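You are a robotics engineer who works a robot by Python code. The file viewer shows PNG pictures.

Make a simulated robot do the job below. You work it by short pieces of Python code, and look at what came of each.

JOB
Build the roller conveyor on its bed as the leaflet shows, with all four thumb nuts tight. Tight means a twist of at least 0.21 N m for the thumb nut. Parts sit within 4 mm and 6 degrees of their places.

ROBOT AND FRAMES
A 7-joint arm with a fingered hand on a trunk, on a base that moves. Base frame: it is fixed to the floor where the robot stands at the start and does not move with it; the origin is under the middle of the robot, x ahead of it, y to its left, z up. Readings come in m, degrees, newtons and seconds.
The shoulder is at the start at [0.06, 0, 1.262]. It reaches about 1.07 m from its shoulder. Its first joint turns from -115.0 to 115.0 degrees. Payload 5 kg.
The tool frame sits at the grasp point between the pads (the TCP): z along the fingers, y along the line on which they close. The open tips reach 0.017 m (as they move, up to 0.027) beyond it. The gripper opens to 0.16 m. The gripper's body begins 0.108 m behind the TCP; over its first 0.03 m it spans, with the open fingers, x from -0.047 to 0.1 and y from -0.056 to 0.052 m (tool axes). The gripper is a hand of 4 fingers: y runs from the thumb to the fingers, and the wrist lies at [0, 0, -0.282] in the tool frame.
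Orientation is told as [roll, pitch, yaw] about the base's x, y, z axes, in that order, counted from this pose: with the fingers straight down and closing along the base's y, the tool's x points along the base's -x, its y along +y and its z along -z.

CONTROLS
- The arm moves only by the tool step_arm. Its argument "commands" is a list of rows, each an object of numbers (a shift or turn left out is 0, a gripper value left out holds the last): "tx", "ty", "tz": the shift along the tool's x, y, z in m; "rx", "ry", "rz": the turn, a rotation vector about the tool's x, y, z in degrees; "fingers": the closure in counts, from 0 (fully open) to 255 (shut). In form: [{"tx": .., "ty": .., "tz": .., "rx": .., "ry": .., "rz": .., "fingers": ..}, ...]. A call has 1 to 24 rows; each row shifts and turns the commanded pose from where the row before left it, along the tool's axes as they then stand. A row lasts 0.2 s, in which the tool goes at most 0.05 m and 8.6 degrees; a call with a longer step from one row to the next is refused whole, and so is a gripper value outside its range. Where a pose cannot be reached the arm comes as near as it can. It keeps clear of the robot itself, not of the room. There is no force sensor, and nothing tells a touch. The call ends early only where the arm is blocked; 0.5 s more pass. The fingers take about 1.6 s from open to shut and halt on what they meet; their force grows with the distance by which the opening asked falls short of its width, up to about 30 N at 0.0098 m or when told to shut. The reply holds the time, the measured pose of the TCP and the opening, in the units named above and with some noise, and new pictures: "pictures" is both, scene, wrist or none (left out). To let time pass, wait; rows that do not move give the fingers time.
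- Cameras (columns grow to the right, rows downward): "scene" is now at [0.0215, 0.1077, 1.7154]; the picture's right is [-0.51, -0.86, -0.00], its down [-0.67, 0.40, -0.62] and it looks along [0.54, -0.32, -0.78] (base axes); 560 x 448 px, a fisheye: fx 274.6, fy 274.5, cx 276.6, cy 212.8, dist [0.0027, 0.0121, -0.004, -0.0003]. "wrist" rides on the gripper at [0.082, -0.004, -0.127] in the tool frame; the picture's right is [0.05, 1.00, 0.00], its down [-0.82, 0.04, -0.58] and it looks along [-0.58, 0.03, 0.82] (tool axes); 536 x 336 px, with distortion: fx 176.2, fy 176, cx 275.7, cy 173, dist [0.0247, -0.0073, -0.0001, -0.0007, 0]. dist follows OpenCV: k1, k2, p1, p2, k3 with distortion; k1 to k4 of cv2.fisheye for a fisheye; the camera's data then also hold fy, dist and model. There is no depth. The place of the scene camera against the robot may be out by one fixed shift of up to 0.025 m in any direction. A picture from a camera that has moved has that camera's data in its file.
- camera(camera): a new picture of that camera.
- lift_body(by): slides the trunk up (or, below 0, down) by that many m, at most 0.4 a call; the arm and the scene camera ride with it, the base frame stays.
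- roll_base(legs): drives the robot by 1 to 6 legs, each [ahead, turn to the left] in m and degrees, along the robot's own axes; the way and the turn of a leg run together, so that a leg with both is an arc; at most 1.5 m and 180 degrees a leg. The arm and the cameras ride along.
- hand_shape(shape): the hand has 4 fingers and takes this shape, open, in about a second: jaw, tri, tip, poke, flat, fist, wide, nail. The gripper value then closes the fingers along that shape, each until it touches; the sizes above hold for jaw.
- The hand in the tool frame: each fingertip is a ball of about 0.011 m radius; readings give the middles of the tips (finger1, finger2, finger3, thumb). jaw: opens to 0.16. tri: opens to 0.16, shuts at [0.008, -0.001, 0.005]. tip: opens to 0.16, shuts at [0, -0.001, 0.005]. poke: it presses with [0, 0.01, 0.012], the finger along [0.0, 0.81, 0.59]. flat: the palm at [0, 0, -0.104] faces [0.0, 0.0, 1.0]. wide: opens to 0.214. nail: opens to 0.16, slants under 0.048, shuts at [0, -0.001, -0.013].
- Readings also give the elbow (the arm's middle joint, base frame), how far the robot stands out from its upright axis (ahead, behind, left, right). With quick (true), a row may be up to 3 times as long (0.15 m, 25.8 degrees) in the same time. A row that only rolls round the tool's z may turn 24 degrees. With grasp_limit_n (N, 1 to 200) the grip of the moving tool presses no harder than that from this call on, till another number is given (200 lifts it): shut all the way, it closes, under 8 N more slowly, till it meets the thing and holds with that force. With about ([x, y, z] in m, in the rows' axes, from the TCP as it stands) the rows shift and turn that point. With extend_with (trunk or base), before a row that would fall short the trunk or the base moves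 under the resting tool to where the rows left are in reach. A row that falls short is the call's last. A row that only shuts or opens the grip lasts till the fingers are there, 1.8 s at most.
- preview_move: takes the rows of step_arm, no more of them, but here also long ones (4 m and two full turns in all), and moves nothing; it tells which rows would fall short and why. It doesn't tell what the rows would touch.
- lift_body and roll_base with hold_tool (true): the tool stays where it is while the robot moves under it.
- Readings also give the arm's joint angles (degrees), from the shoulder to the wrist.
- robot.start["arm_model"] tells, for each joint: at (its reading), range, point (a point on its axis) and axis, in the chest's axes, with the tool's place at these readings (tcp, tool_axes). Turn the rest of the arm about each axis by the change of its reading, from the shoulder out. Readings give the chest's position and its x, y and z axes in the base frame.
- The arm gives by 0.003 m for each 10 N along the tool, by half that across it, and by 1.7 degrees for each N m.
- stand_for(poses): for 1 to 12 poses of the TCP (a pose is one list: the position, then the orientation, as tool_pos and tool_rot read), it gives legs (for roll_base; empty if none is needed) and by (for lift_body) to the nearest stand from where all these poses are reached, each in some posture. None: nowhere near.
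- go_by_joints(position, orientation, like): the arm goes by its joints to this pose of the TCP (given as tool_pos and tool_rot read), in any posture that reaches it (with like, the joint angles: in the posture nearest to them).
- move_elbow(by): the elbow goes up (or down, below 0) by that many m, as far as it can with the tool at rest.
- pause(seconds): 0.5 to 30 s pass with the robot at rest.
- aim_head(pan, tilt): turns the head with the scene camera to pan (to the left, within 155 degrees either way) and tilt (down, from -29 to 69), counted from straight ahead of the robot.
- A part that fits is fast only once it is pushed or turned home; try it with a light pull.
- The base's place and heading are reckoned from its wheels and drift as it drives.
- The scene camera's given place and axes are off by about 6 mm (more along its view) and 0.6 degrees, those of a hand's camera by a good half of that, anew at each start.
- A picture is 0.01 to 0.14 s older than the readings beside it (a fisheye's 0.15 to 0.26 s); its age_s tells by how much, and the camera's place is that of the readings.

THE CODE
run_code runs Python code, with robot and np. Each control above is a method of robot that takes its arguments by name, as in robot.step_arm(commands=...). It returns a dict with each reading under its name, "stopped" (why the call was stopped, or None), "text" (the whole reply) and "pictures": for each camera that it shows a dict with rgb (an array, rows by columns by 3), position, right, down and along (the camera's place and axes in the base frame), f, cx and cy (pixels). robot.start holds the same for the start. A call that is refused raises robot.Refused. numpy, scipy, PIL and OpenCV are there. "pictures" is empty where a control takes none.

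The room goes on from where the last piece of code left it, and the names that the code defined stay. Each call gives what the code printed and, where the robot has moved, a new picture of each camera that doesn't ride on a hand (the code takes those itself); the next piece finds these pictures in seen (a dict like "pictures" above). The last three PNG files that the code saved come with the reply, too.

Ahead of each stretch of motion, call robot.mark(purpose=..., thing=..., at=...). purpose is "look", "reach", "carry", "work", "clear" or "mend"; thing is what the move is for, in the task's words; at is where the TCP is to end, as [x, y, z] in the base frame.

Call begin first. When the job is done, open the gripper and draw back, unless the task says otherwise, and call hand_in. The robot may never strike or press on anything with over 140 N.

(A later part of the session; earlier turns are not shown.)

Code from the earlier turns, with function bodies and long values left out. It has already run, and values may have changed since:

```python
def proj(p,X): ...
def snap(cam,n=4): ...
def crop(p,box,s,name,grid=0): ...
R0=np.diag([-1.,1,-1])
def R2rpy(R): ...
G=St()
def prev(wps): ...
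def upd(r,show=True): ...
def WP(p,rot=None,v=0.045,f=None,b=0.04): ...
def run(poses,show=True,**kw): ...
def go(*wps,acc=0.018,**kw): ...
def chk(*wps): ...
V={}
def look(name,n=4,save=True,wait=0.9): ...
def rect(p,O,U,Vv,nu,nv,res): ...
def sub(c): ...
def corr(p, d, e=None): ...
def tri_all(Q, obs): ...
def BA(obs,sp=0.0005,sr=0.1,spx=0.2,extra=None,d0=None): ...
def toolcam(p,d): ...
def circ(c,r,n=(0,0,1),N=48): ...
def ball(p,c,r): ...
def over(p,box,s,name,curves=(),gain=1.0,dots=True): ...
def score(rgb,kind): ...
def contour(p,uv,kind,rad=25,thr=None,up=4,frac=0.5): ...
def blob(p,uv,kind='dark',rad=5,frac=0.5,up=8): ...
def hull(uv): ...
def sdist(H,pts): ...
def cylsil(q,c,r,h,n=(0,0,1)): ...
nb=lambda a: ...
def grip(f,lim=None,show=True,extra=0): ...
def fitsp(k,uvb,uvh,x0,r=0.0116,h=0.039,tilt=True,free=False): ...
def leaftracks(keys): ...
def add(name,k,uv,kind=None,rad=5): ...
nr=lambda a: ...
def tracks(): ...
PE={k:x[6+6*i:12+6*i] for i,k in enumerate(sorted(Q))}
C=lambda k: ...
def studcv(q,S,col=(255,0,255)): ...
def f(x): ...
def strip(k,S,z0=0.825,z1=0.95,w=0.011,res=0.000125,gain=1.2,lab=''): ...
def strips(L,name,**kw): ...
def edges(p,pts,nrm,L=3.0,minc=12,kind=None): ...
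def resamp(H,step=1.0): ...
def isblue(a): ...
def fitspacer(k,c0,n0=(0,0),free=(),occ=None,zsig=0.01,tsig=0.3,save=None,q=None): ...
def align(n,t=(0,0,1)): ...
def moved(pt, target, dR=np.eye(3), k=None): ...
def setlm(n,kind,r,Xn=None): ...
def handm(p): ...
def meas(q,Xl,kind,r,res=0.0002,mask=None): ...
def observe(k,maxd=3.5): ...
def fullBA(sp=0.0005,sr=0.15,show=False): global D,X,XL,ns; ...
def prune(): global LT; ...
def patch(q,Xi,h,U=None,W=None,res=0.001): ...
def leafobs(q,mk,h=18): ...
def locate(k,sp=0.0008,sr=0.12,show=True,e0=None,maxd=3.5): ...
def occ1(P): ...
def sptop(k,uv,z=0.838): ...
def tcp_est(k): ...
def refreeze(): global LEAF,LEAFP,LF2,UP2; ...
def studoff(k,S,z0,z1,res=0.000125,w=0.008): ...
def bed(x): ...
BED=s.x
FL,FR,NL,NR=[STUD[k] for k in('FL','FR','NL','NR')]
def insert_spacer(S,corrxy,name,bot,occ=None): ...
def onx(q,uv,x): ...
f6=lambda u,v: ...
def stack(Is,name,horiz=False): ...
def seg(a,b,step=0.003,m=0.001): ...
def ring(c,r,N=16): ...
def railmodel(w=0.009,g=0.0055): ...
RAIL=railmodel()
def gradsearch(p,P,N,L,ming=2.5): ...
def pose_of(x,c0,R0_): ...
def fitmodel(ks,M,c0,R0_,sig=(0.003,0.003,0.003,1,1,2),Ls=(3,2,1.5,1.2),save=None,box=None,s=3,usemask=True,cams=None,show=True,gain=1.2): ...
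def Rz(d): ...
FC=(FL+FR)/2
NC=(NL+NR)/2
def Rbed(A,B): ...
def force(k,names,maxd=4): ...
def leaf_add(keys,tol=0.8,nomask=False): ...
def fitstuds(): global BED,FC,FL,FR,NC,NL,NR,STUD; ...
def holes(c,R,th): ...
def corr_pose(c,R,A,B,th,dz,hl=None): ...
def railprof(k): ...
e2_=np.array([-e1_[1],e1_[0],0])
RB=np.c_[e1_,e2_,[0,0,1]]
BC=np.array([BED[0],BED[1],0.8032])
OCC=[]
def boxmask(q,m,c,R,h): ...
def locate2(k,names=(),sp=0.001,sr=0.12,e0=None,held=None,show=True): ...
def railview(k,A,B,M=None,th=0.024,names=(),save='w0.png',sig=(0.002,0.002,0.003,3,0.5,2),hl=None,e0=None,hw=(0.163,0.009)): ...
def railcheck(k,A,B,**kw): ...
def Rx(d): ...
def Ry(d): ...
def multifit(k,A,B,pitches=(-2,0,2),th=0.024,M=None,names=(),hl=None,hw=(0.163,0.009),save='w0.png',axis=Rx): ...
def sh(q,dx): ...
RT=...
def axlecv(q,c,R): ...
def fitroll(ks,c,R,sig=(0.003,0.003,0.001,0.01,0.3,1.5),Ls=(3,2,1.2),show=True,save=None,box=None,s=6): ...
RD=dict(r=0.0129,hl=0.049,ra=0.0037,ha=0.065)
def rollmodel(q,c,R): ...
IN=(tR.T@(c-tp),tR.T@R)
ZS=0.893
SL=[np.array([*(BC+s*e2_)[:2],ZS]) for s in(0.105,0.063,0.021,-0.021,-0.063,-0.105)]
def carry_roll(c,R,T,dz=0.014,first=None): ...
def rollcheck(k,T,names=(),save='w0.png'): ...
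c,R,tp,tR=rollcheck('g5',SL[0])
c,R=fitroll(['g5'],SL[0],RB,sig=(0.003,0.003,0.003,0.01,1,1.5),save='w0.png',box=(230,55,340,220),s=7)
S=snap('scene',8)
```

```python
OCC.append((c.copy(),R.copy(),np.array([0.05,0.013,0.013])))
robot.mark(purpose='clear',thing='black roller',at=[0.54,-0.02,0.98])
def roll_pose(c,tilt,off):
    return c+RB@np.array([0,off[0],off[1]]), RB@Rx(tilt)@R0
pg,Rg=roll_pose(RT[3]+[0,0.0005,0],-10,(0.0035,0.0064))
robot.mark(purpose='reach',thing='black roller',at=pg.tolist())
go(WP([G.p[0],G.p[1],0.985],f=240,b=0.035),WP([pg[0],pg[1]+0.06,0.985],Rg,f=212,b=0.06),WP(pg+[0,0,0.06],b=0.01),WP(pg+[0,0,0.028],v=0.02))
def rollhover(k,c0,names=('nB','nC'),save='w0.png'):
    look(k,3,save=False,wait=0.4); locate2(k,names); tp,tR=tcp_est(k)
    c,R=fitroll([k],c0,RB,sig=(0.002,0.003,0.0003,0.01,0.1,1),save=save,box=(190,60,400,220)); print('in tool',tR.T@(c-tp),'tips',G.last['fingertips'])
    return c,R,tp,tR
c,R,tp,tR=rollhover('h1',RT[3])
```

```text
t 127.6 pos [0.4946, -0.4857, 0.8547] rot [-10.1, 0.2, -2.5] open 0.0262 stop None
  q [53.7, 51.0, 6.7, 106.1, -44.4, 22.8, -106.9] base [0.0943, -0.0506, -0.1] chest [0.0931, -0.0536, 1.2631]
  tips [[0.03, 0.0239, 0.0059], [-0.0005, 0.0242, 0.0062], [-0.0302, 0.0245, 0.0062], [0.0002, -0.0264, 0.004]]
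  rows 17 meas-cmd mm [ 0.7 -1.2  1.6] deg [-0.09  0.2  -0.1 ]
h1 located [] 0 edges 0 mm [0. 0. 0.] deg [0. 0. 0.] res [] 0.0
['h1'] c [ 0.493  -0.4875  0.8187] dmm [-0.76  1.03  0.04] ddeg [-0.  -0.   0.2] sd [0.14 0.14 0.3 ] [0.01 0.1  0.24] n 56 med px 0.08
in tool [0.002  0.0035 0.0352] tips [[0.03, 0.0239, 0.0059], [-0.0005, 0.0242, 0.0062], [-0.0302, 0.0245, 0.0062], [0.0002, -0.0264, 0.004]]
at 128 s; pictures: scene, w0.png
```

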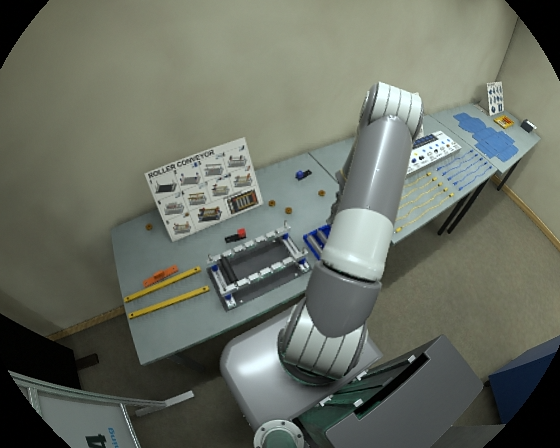

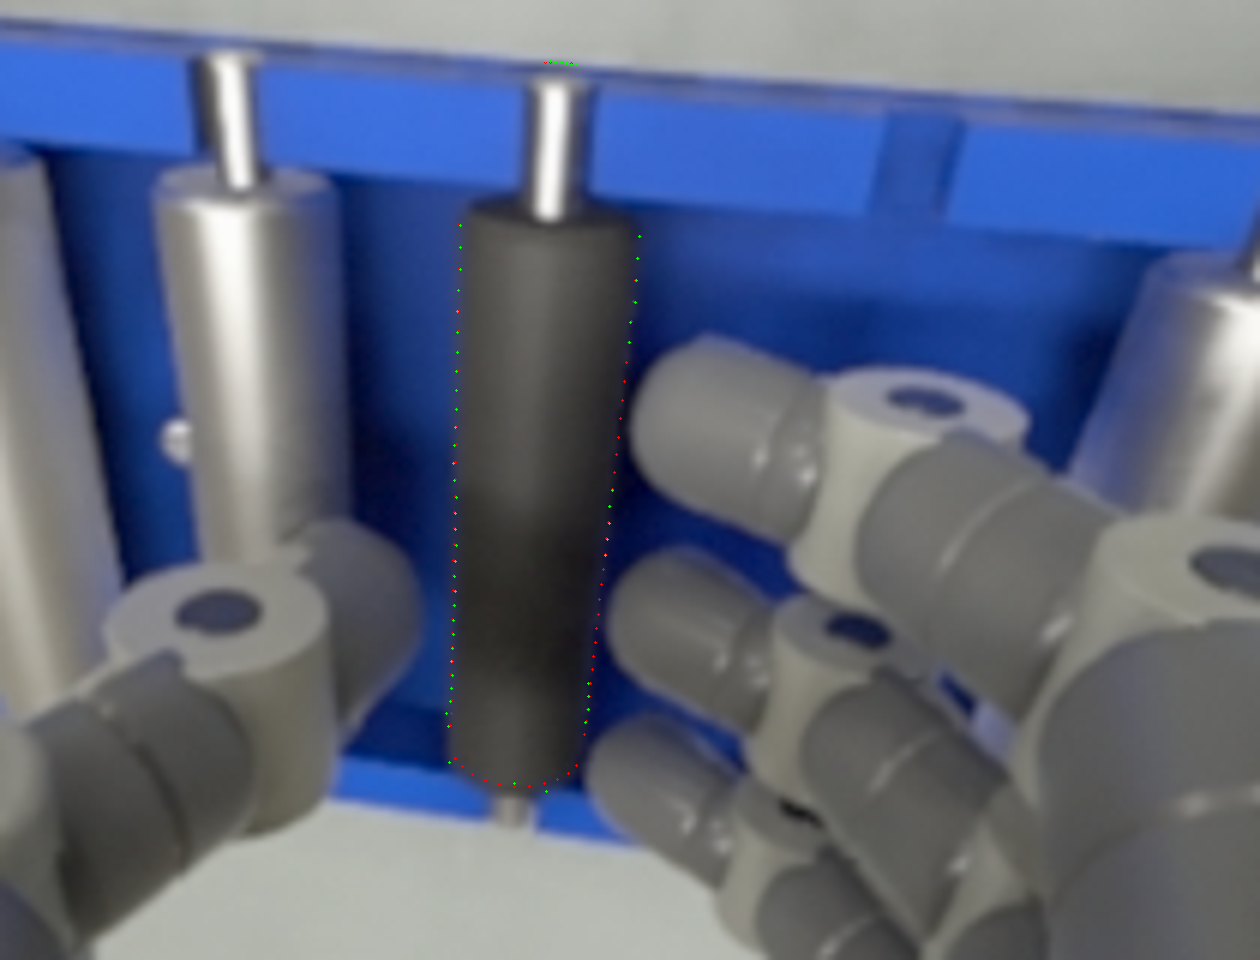

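```python
def roll_take(k,c,R,tp,off,lim=10,dx=0.0012):
    tgt=c+RB@np.array([dx,off[0]-0.0005,off[1]])
    go(WP(G.p+(tgt-tp),v=0.012),show=False)
    grip(255,lim,show=False); r=upd(robot.pause(seconds=0.6))
    look(k,3,save=False,wait=0.2); locate2(k,('nB','nC')); tp,tR=tcp_est(k)
    c,R=fitroll([k],c+[dx,0,0],R,sig=(0.001,0.003,0.0005,0.01,0.2,1),Ls=(2,1.2),save='w0.png',box=(190,70,400,230)); print('in tool',tR.T@(c-tp))
    return c,R,tp,tR
c,R,tp,tR=roll_take('h2',c,R,tp,(0.0035,0.0064))
```

```text
t 130.5 pos [0.4931, -0.4868, 0.8246] rot [-10.1, 0.2, -2.5] open 0.0223 stop None
  q [52.2, 54.5, 4.8, 104.9, -44.8, 19.8, -104.4] base [0.0943, -0.0506, -0.1] chest [0.093, -0.0536, 1.263]
  tips [[0.0298, 0.0196, 0.0068], [0.0002, 0.0201, 0.0057], [-0.0306, 0.0202, 0.0065], [-0.0013, -0.0235, 0.0045]]
h2 located [] 0 edges 0 mm [0. 0. 0.] deg [0. 0. 0.] res [] 0.0
['h2'] c [ 0.4942 -0.487   0.8189] dmm [-0.08  0.44  0.21] ddeg [-0.   -0.04 -0.36] sd [0.13 0.15 0.29] [0.01 0.19 0.22] n 42 med px 0.16
in tool [-0.0004 -0.0006  0.0056]
at 131 s; pictures: scene, w0.png
```

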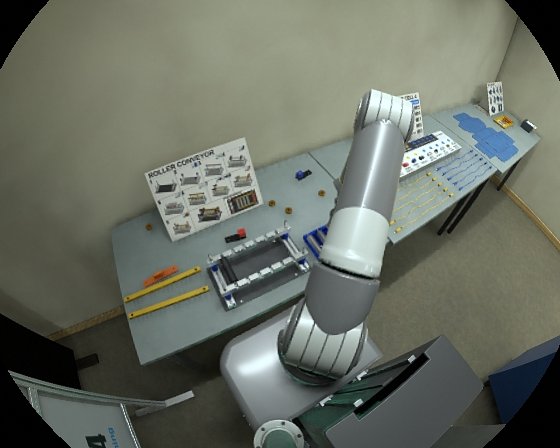

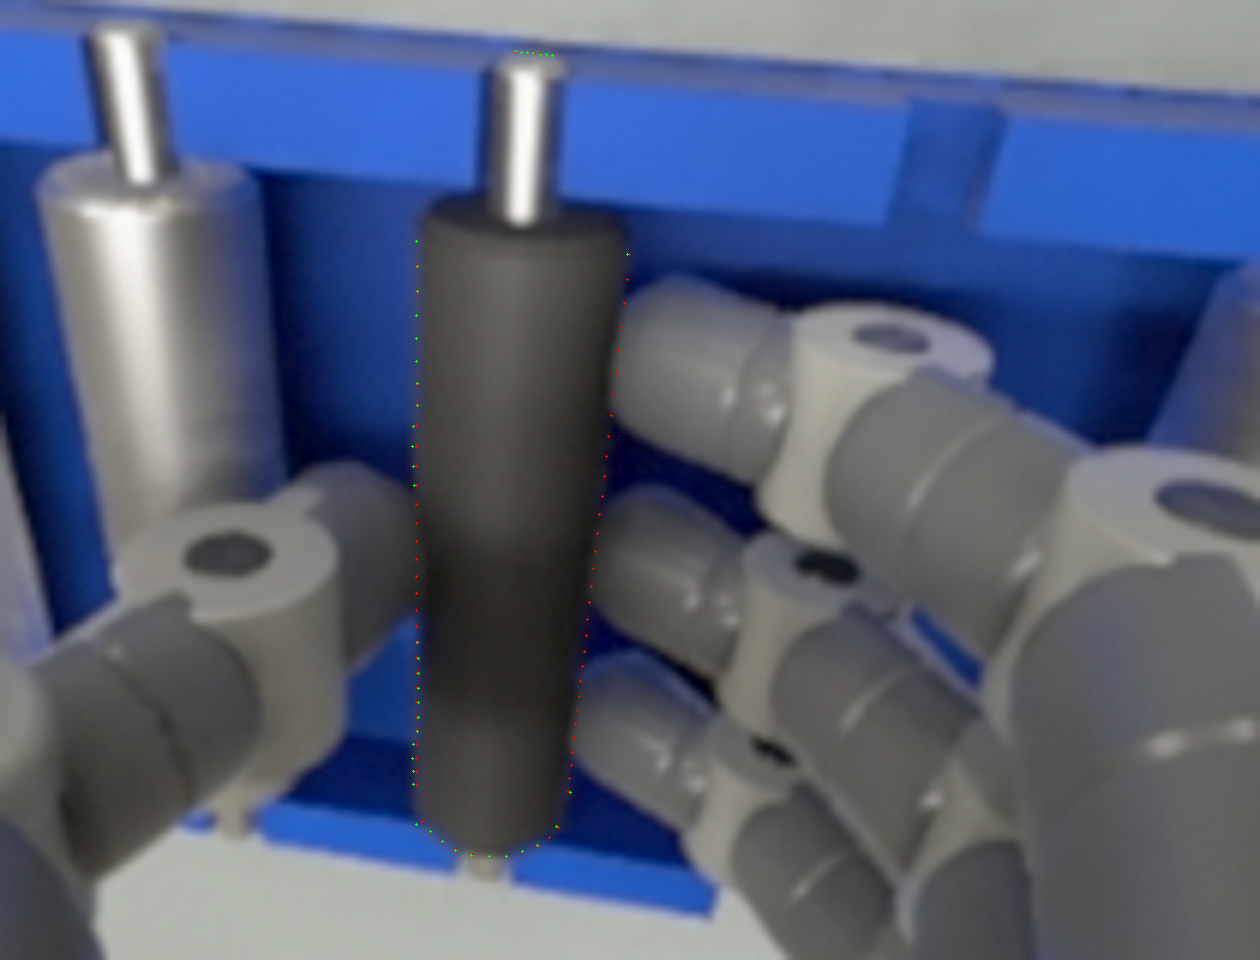

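```python
def carry_roll(c,R,tR,T,tilt=0,dz=0.013):
    yaw=np.degrees(BED[2]-np.arctan2(R[1,0],R[0,0])); cur=R2rpy(RB.T@G.R)[0]
    dR=RB@Rx(tilt-cur)@RB.T@Rz(yaw); p2,R2=moved(c,T+[0,0,dz],dR)
    go(WP(G.p+[0,0,0.018],v=0.014,b=0.01),WP([G.p[0]+0.005,G.p[1],0.98],b=0.04),WP([p2[0],p2[1],0.98],R2,b=0.035),WP(p2+[0,0,0.016],b=0.01,v=0.03),WP(p2,v=0.012),acc=0.015)
def rollcheck(k,T,names=(),save='w0.png'):
    look(k,3,save=False,wait=0.3); PE[k]=np.zeros(6); tp,tR=tcp_est(k)
    locate2(k,names,held=(tp+tR@IN[0],tR@IN[1],np.array([0.065,0.013,0.013]))); tp,tR=tcp_est(k)
    c,R=fitroll([k],tp+tR@IN[0],tR@IN[1],sig=(0.001,0.002,0.001,0.01,0.5,1),Ls=(2,1.2))
    print('true-cmd',np.round((tp-G.p)*1e3,1),'near',np.round(RB.T@(c-0.061*R[:,0]-T)*1e3,1),'far',np.round(RB.T@(c+0.061*R[:,0]-T)*1e3,1))
    if save:
        q=C(k); cv=[(proj(q,c+rollmodel(q,c,R)[:,:3]@R.T),(255,0,0))]
        for Cc in(FC,NC): cv.append((proj(q,np.r_[Cc[:2],0.8975]+RAIL[:,:3]@Rbed(FL,FR).T),(0,255,0)))
        over(V[k],(150,60,430,250),5,save,cv,gain=1.3)
    return c,R,tp,tR
IN=(tR.T@(c-tp),tR.T@R)
for s in SL: s+=RB@np.array([0.0005,0.0004,0])
robot.mark(purpose='carry',thing='black roller',at=(SL[5]+[0,0,0.006]).tolist())
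carry_roll(c,R,tR,SL[5])
c,R,tp,tR=rollcheck('h3',SL[5])
```

```text
t 134.0 pos [0.5306, -0.2187, 0.9129] rot [-0.2, 0.0, -2.5] open 0.0223 stop None
  q [38.7, 36.3, 16.6, 127.4, -36.2, 23.1, -89.8] base [0.0943, -0.0506, -0.1] chest [0.0929, -0.0535, 1.2631]
  tips [[0.0298, 0.0196, 0.0068], [0.0002, 0.0201, 0.0057], [-0.0306, 0.0202, 0.0065], [0.0001, -0.0257, 0.0048]]
  rows 15 meas-cmd mm [ 0.9 -0.4  1.2] deg [-0.2   0.04 -0.26]
h3 located ['sNR', 'nA', 'nC', 'sNL'] 13 edges 55 mm [ 0.16  0.18 -0.73] deg [-0.04 -0.09 -0.  ] res [0.13 0.82 0.04 0.33] 0.15
['h3'] c [ 0.5302 -0.2195  0.906 ] dmm [ 0.65 -0.36 -0.62] ddeg [0.   0.28 0.13] sd [0.16 0.11 0.45] [0.01 0.44 0.19] n 47 med px 0.17
true-cmd [-0.4 -0.2  0.5] near [-61.6   0.7  13.1] far [60.4  0.7 12.8]
at 134 s; pictures: scene, w0.png
```

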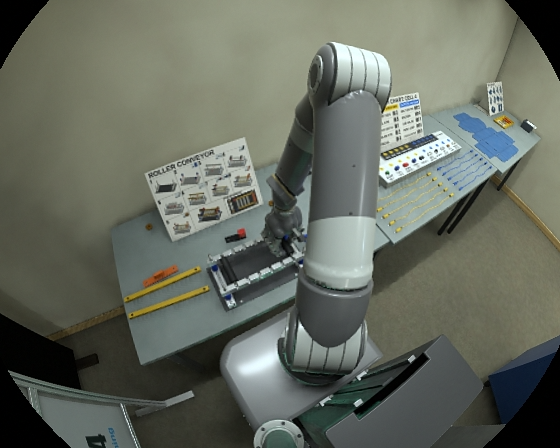

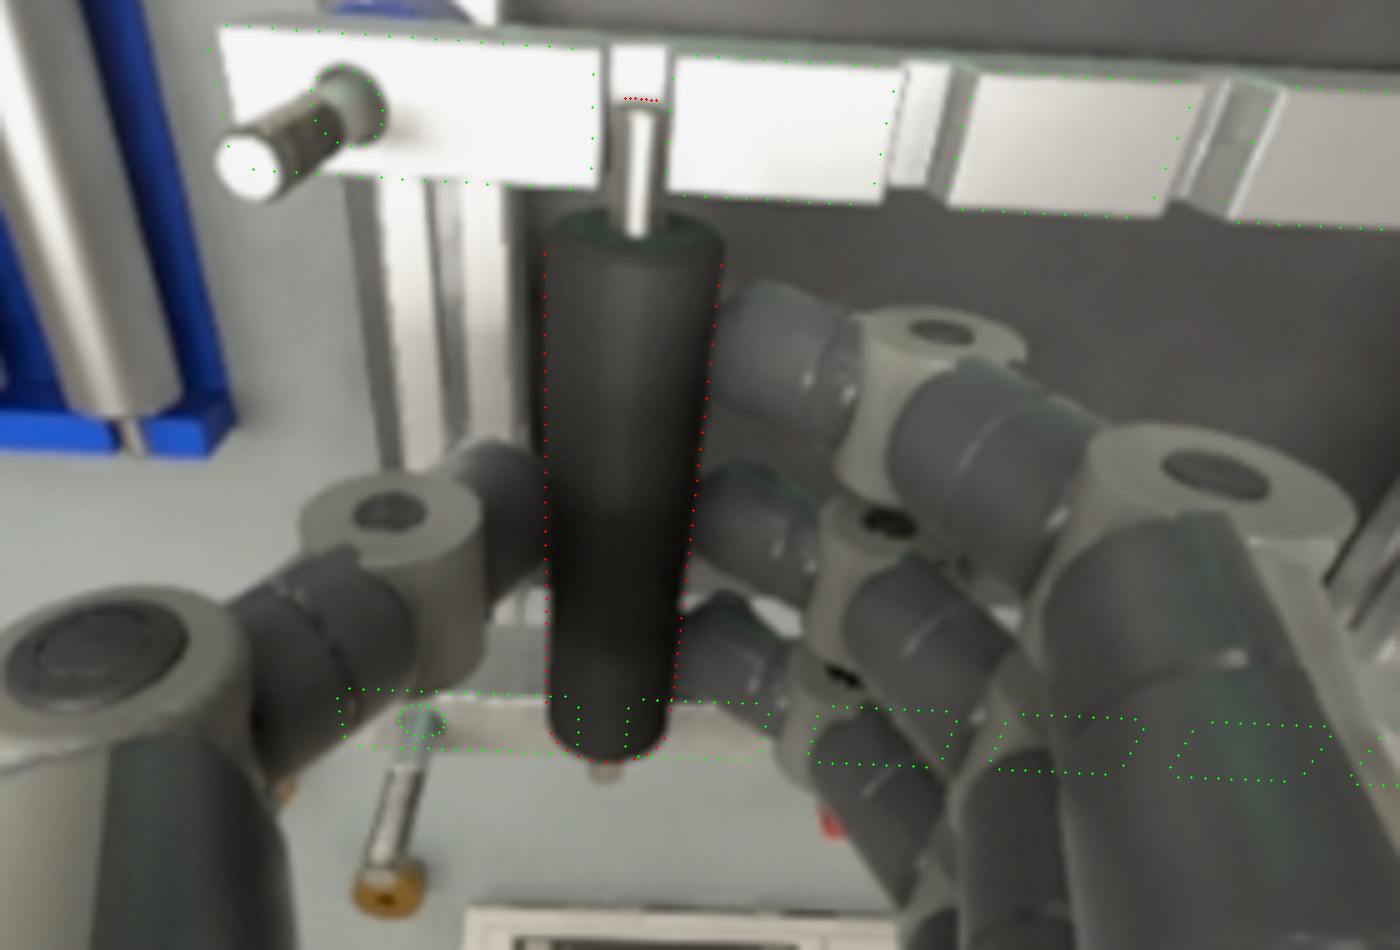

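```python
def roll_set(k,c,T,stop=0.0005,f=208):
    d=T+[0,0,stop]-c; d[1]*=0.6
    go(WP(G.p+d,v=0.008),show=False); grip(f,show=False)
    look(k,3,save=False,wait=0.4); locate2(k,held=(T,RB,np.array([0.065,0.013,0.013])))
    c,R=fitroll([k],T,RB,sig=(0.002,0.002,0.002,0.01,1,1.5),save='w1.png',box=(180,50,400,240),s=5); print('seat error',np.round(RB.T@(c-T)*1e3,1))
    OCC.append((c.copy(),R.copy(),np.array([0.05,0.013,0.013]))); return c,R
for s in SL: s+=RB@np.array([0.0,0.0004,0])
c,R=roll_set('h4',c,SL[5])
def to_roller(i,tilt,off,f=212):
    pg,Rg=roll_pose(RT[i]+[0,0.0008,0],tilt,off)
    robot.mark(purpose='reach',thing='steel roller',at=pg.tolist())
    go(WP([G.p[0],G.p[1],0.975],b=0.03),WP([pg[0],pg[1],0.975],Rg,f=f,b=0.04),WP(pg+[0,0,0.06],b=0.01),WP(pg+[0,0,0.028],v=0.02))
if abs(c[2]-ZS)<0.003:
    to_roller(0,-10,(0.003,0.0055))
    c,R,tp,tR=rollhover('i1',RT[0])
```

```text
h4 located ['sNR', 'sNL'] 14 edges 47 mm [-1.47 -0.28 -1.05] deg [-0.07  0.01 -0.01] res [0.11 0.1 ] 0.12
['h4'] c [ 0.5315 -0.22    0.8917] dmm [ 0.7  -0.19 -1.33] ddeg [ 0.    0.53 -0.14] sd [0.18 0.08 0.56] [0.01 0.63 0.16] n 61 med px 0.08
seat error [ 0.7 -0.2 -1.3]
t 138.3 pos [0.4994, -0.3509, 0.8529] rot [-9.3, 0.0, -1.8] open 0.0251 stop None
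  q [36.6, 45.5, 0.8, 121.8, -51.6, 12.7, -80.0] base [0.0943, -0.0506, -0.1] chest [0.0931, -0.0531, 1.2627]
  tips [[0.0293, 0.02, 0.0056], [-0.0008, 0.0241, 0.0059], [-0.0293, 0.0234, 0.0058], [0.0, -0.0261, 0.0048]]
  rows 10 meas-cmd mm [-0.5 -5.2  0.7] deg [ 0.7  -0.03  0.6 ]
i1 located [] 0 edges 14 mm [-0.74  0.03 -0.06] deg [0.   0.03 0.01] res [] 0.0
['i1'] c [ 0.5003 -0.3499  0.8188] dmm [ 0.51 -0.35  0.11] ddeg [-0.   -0.   -0.37] sd [0.26 0.12 0.27] [0.01 0.1  0.2 ] n 46 med px 0.16
in tool [-0.0014  0.0063  0.0344] tips [[0.0293, 0.02, 0.0056], [-0.0008, 0.0241, 0.0059], [-0.0293, 0.0234, 0.0058], [0.0, -0.0261, 0.0048]]
at 138 s; pictures: scene, w1.png, w0.png
```

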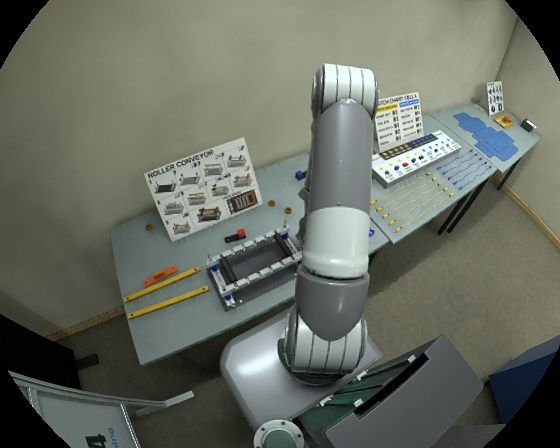

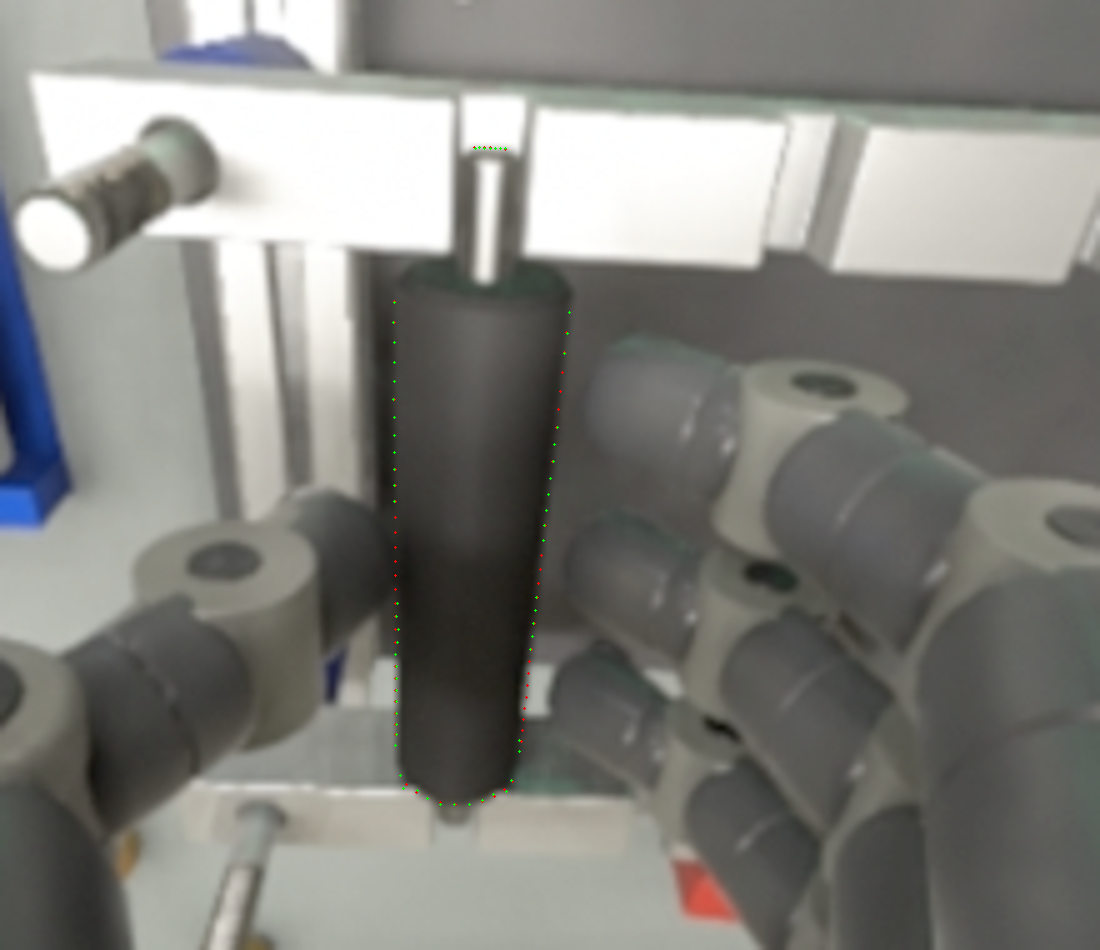

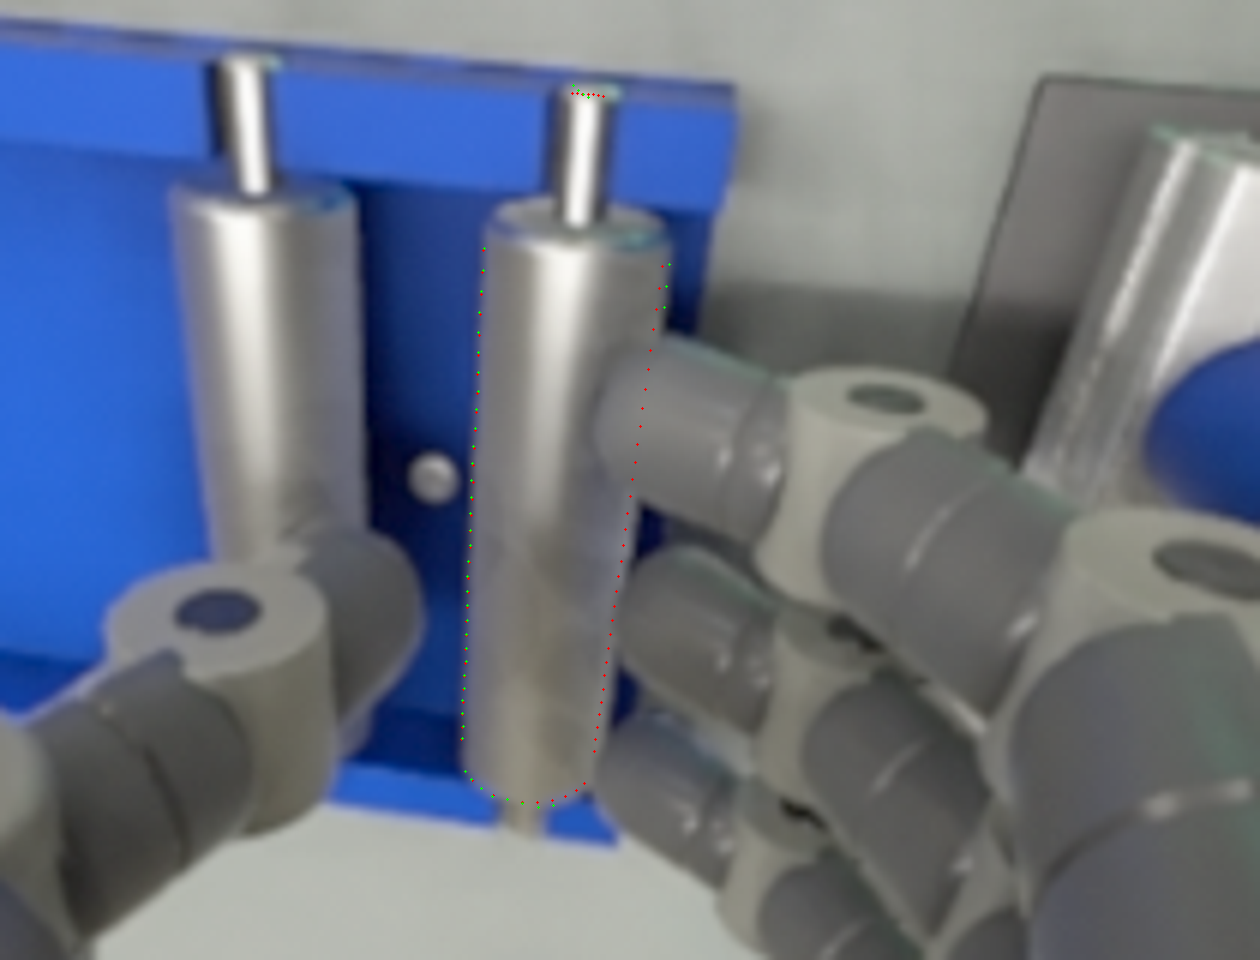

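```python
pg,Rg=roll_pose(RT[1]+[0,0.0008,0],12,(-0.002,0.0066))
robot.mark(purpose='mend',thing='steel roller',at=pg.tolist())
go(WP(G.p+[0,-0.014,0.006],v=0.012,b=0.006),WP(pg+[0,0,0.036],Rg,v=0.025,b=0.004),WP(pg+[0,0,0.028],v=0.008))
c,R,tp,tR=rollhover('i2',RT[1])
crop(V['i2'],(0,0,536,336),2,'w1.png')
```

```text
t 140.4 pos [0.4974, -0.3991, 0.8535] rot [12.0, -0.2, -2.1] open 0.0264 stop None
  q [74.0, 57.3, 30.2, 103.4, -41.3, 43.2, -127.3] base [0.0943, -0.0506, -0.1] chest [0.0925, -0.0532, 1.2636]
  tips [[0.0295, 0.0236, 0.0049], [-0.0008, 0.0241, 0.0059], [-0.0293, 0.0234, 0.0058], [0.0, -0.0261, 0.0048]]
  rows 8 meas-cmd mm [-0.3 -1.3  0.2] deg [-0.01 -0.2   0.3 ]
i2 located [] 0 edges 38 mm [-0.66  0.03 -0.05] deg [-0.    0.03  0.06] res [] 0.0
['i2'] c [ 0.4971 -0.393   0.8191] dmm [-0.68  3.64  0.37] ddeg [ 0.   -0.01  0.42] sd [0.14 0.13 0.29] [0.01 0.1  0.22] n 65 med px 0.31
in tool [ 0.0005 -0.0029  0.0358] tips [[0.0295, 0.0236, 0.0049], [-0.0008, 0.0241, 0.0059], [-0.0293, 0.0234, 0.0058], [0.0, -0.0261, 0.0048]]
at 140 s; pictures: scene, w0.png, w1.png
```

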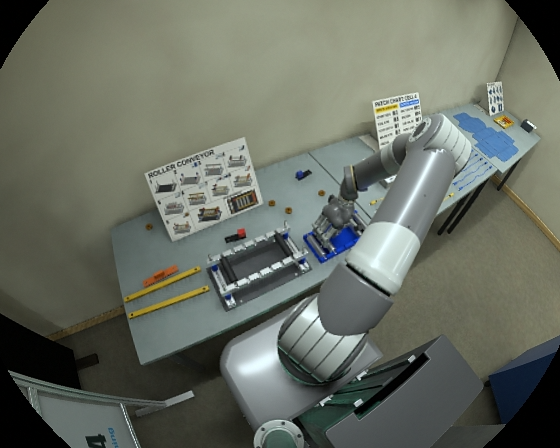

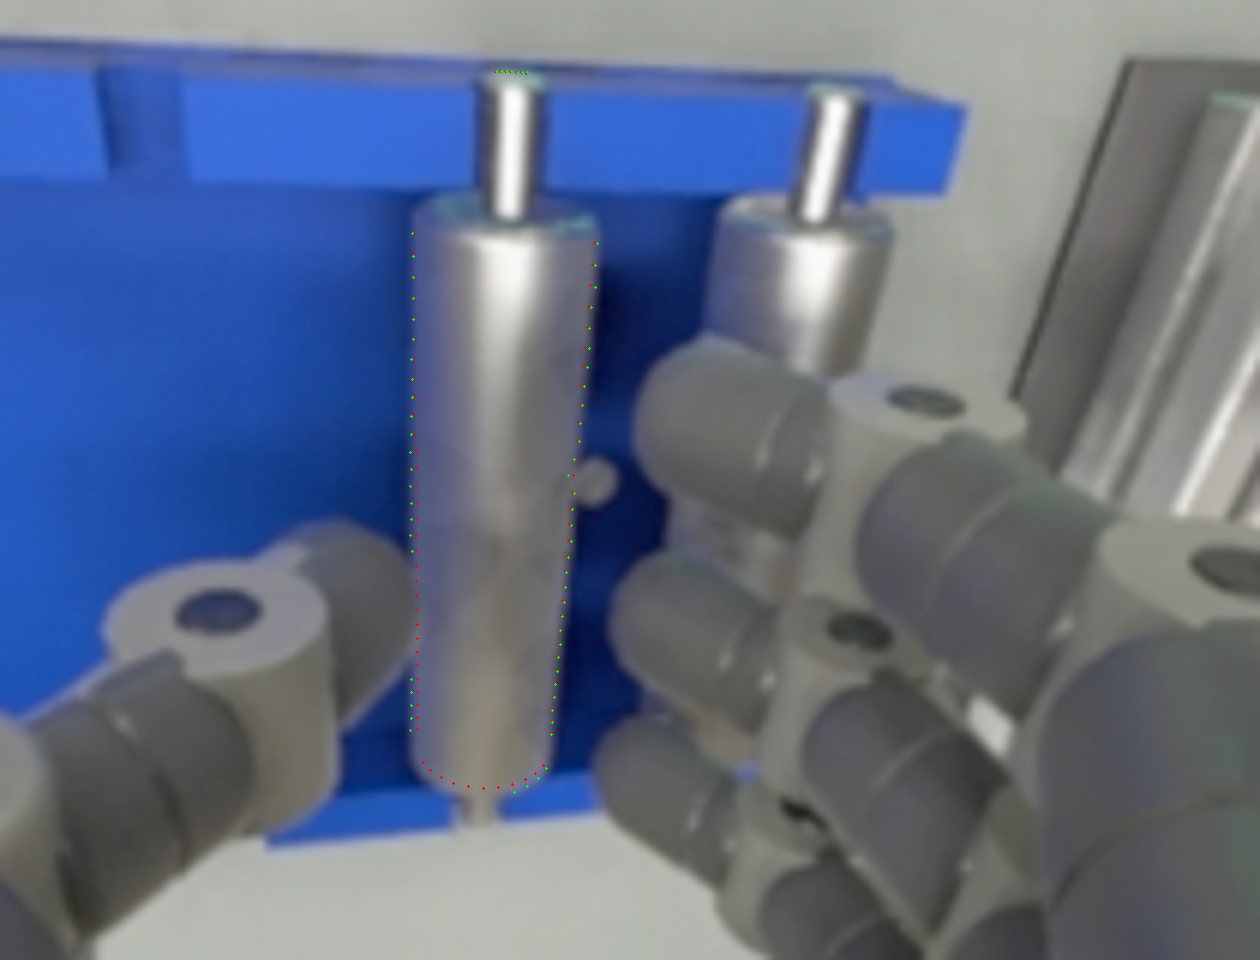

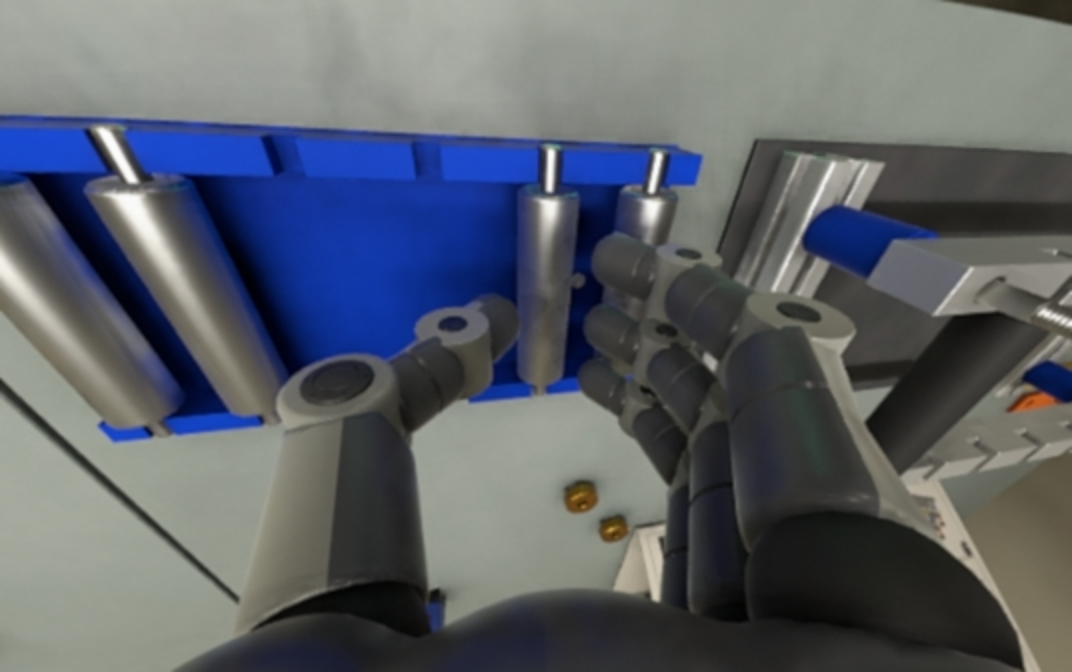

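```python
robot.mark(purpose='reach',thing='steel roller',at=pg.tolist())
c,R,tp,tR=roll_take('i3',c,R,tp,(-0.002,0.0062),lim=12,dx=0.0)
print(V['i3']['position'],G.last['robot x, y, heading'])
```

```text
t 143.0 pos [0.4969, -0.3987, 0.8264] rot [11.9, -0.1, -2.2] open 0.023 stop None
  q [72.8, 60.4, 28.6, 102.1, -41.9, 40.7, -125.9] base [0.0943, -0.0506, -0.1] chest [0.0923, -0.0534, 1.2636]
  tips [[0.0297, 0.0213, 0.0059], [0.0, 0.0218, 0.0061], [-0.0292, 0.0223, 0.0055], [0.0002, -0.0233, 0.0038]]
i3 located [] 0 edges 32 mm [-0.78  0.03  1.08] deg [ 0.11 -0.04 -0.01] res [] 0.0
['i3'] c [ 0.4972 -0.3929  0.819 ] dmm [ 0.06  0.07 -0.1 ] ddeg [ 0.    0.02 -0.09] sd [0.21 0.33 0.4 ] [0.01 0.2  0.5 ] n 35 med px 0.16
in tool [0.0003 0.0049 0.0075]
[ 0.4142 -0.426   0.9477] [0.0943, -0.0506, -0.1]
at 143 s; pictures: scene, w0.png
```

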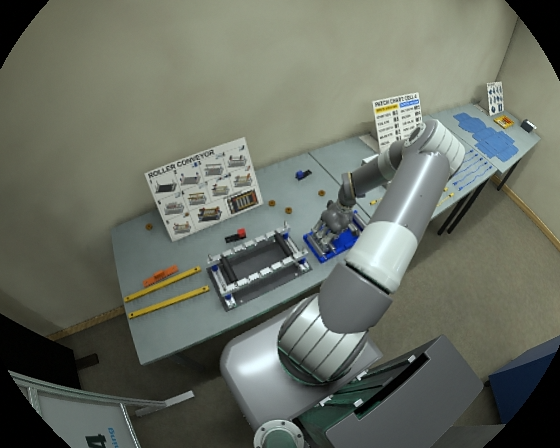

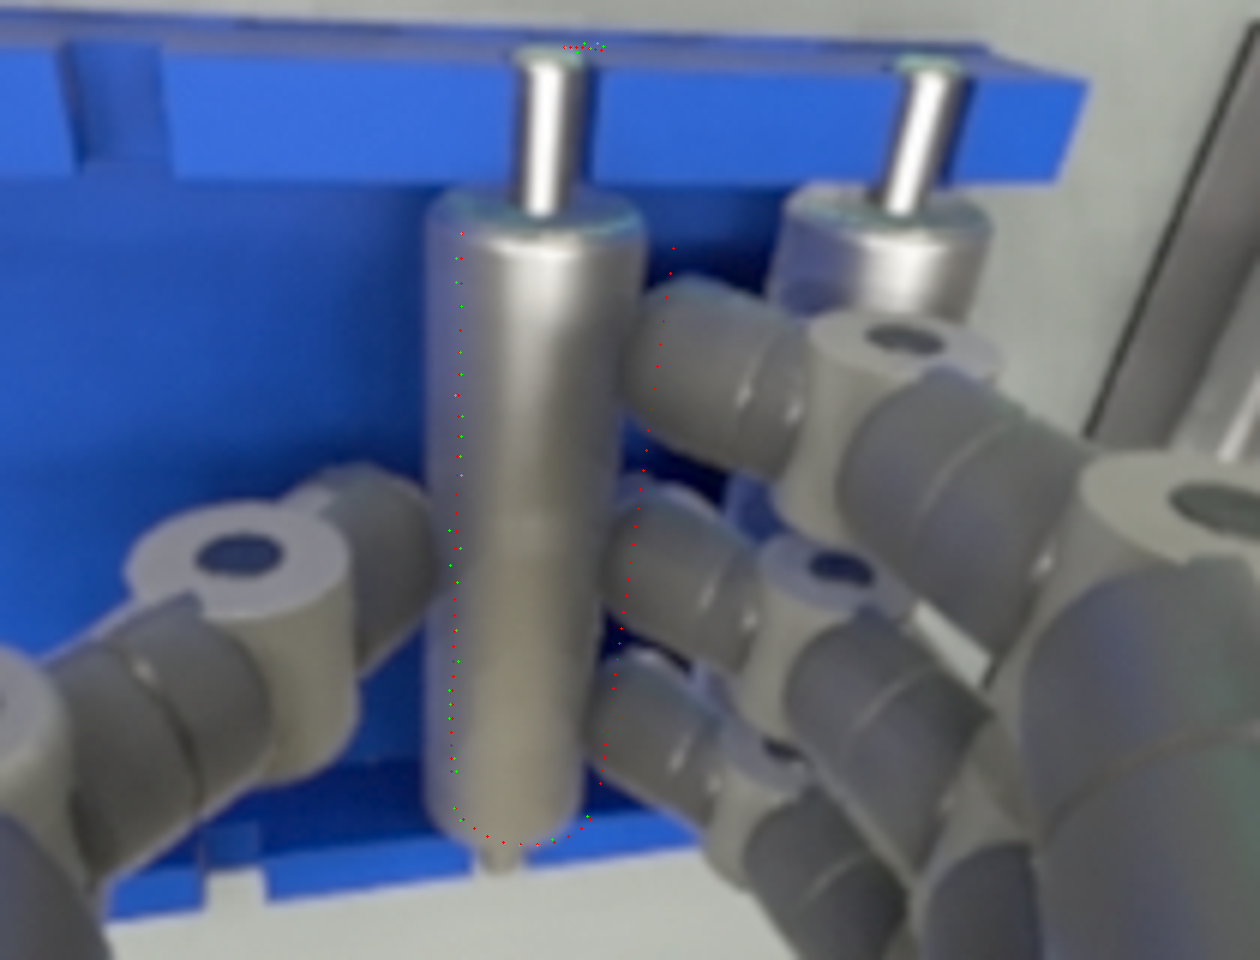

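```python
def inhand(k,z0=0.007,y0=0.0008):
    tp,tR=tcp_est(k); Rr=RB.copy()
    c,R=fitroll([k],tp+tR@np.array([0.0,y0,z0]),Rr,sig=(0.0015,0.002,0.001,0.01,0.2,1),Ls=(2.5,1.5,1.2),save='w1.png',box=(190,70,400,230)); print('in tool',tR.T@(c-tp))
    return c,R,tp,tR
c,R,tp,tR=inhand('i3'); IN=(tR.T@(c-tp),tR.T@R)
def carry_roll(T,tilt=0,dz=0.013):
    # nominal: put the in-hand roller on T from the commanded pose
    c=G.p+G.R@IN[0]; R=G.R@IN[1]
    yaw=np.degrees(BED[2]-np.arctan2(R[1,0],R[0,0])); cur=R2rpy(RB.T@G.R)[0]
    dR=RB@Rx(tilt-cur)@RB.T@Rz(yaw); p2,R2=moved(c,T+[0,0,dz],dR)
    go(WP(G.p+[0,0,0.018],v=0.014,b=0.01),WP([G.p[0]+0.005,G.p[1]-0.004,0.985],b=0.04),WP([p2[0],p2[1],0.985],R2,b=0.035),WP(p2+[0,0,0.016],b=0.01,v=0.03),WP(p2,v=0.012),acc=0.015)
robot.mark(purpose='carry',thing='steel roller',at=(SL[1]+[0,0,0.008]).tolist())
carry_roll(SL[1],20,0.015)
c,R,tp,tR=rollcheck('i4',SL[1])
```

```text
['i3'] c [ 0.4968 -0.3974  0.8197] dmm [-0.51 -0.35  1.18] ddeg [-0.   -0.02  0.3 ] sd [0.14 0.1  0.37] [0.01 0.2  0.16] n 43 med px 0.08
in tool [0.0005 0.0007 0.0058]
t 146.8 pos [0.5397, -0.0556, 0.9133] rot [19.8, 0.1, -2.4] open 0.0 stop None
  q [49.0, 44.5, 37.6, 129.6, -25.0, 22.9, -93.7] base [0.0943, -0.0506, -0.1] chest [0.0926, -0.0532, 1.2636]
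  tips [[0.0297, 0.0036, 0.0039], [0.0002, 0.0097, 0.0071], [-0.0291, 0.0021, 0.0041], [0.0003, -0.0085, 0.0027]]
  rows 17 meas-cmd mm [ 1.5 -1.   0.1] deg [-0.2   0.09  0.1 ]
i4 located ['sFR', 'sNL', 'y1L', 'y2L'] 10 edges 64 mm [-0.38 -1.13 -1.05] deg [ 0.05  0.04 -0.02] res [0.21 0.5  0.15 0.1 ] 0.11
['i4'] c [ 0.5383 -0.0526  0.9067] dmm [-0.19  0.08 -0.04] ddeg [-0.   -0.02  0.2 ] sd [0.31 0.84 0.97] [0.01 0.5  0.82] n 7 med px 0.17
true-cmd [ 0.7 -0.7 -1.3] near [-60.4  -1.   14.2] far [61.6 -0.2 13.3]
at 147 s; pictures: scene, w1.png, w0.png
```

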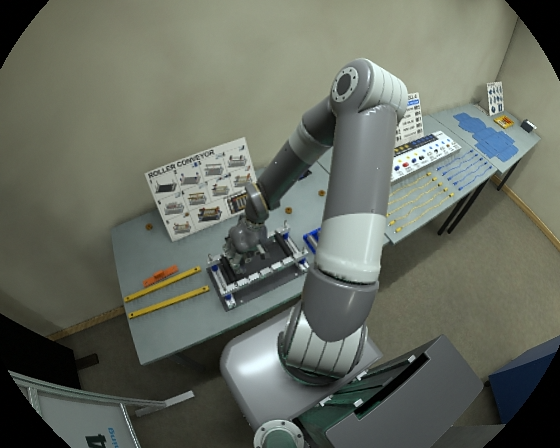

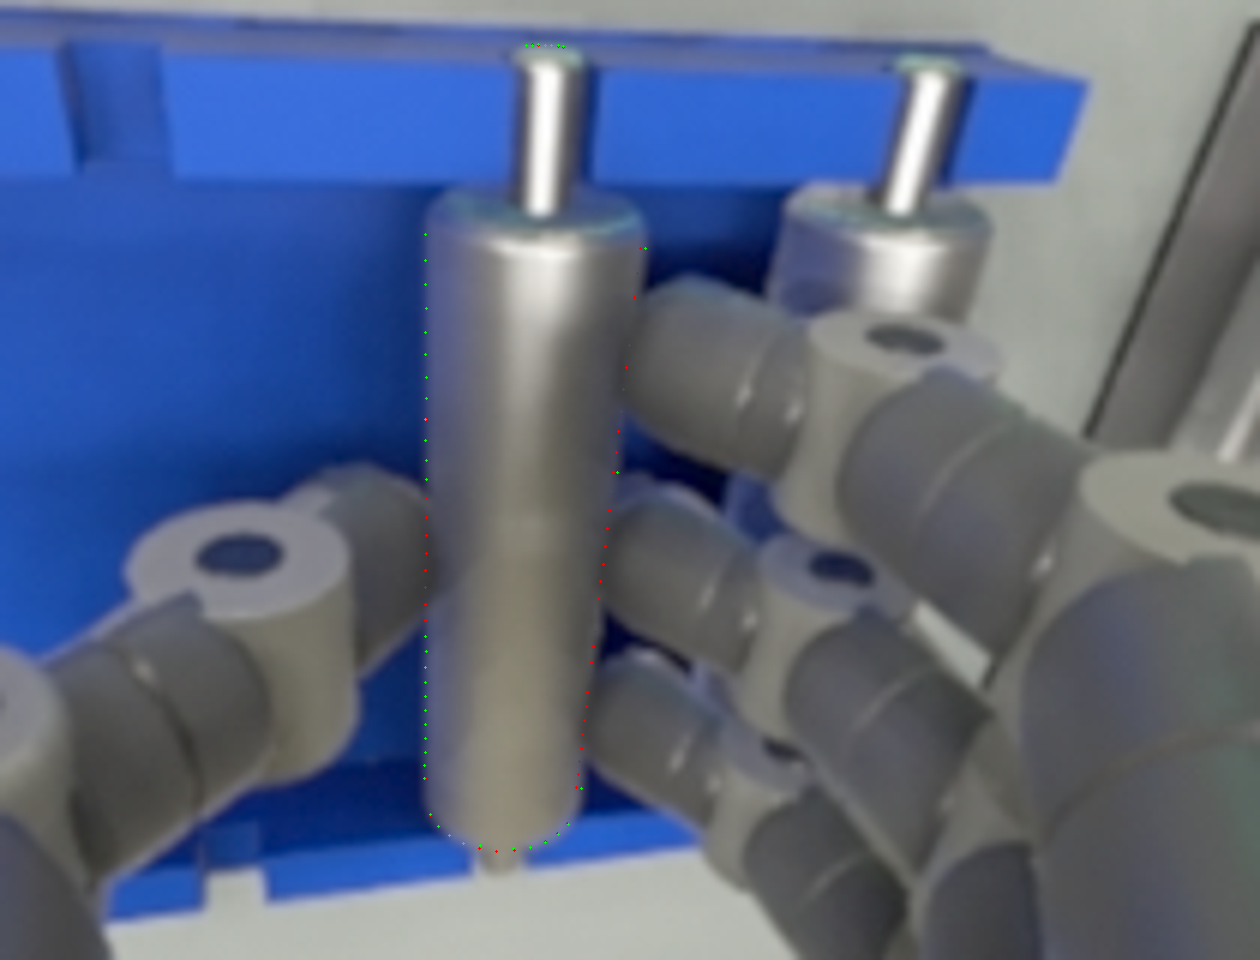

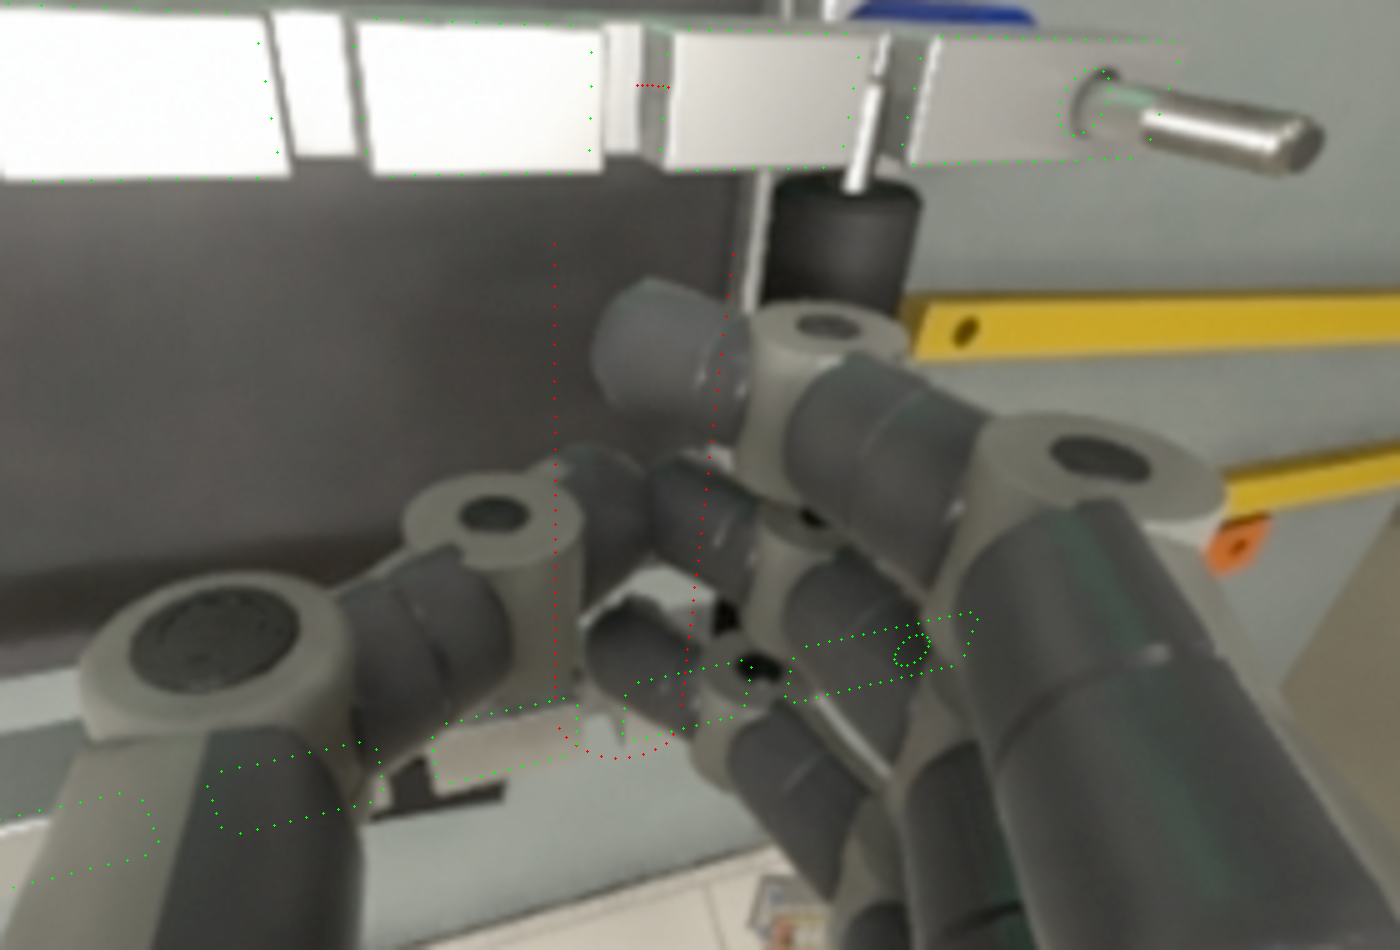

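```python
crop(V['i4'],(0,0,536,336),2,'w1.png')
S=snap('scene',8); over(S,(190,180,400,330),6,'s0.png',gain=1.2)
```

```text
at 147 s; pictures: w1.png, s0.png
```

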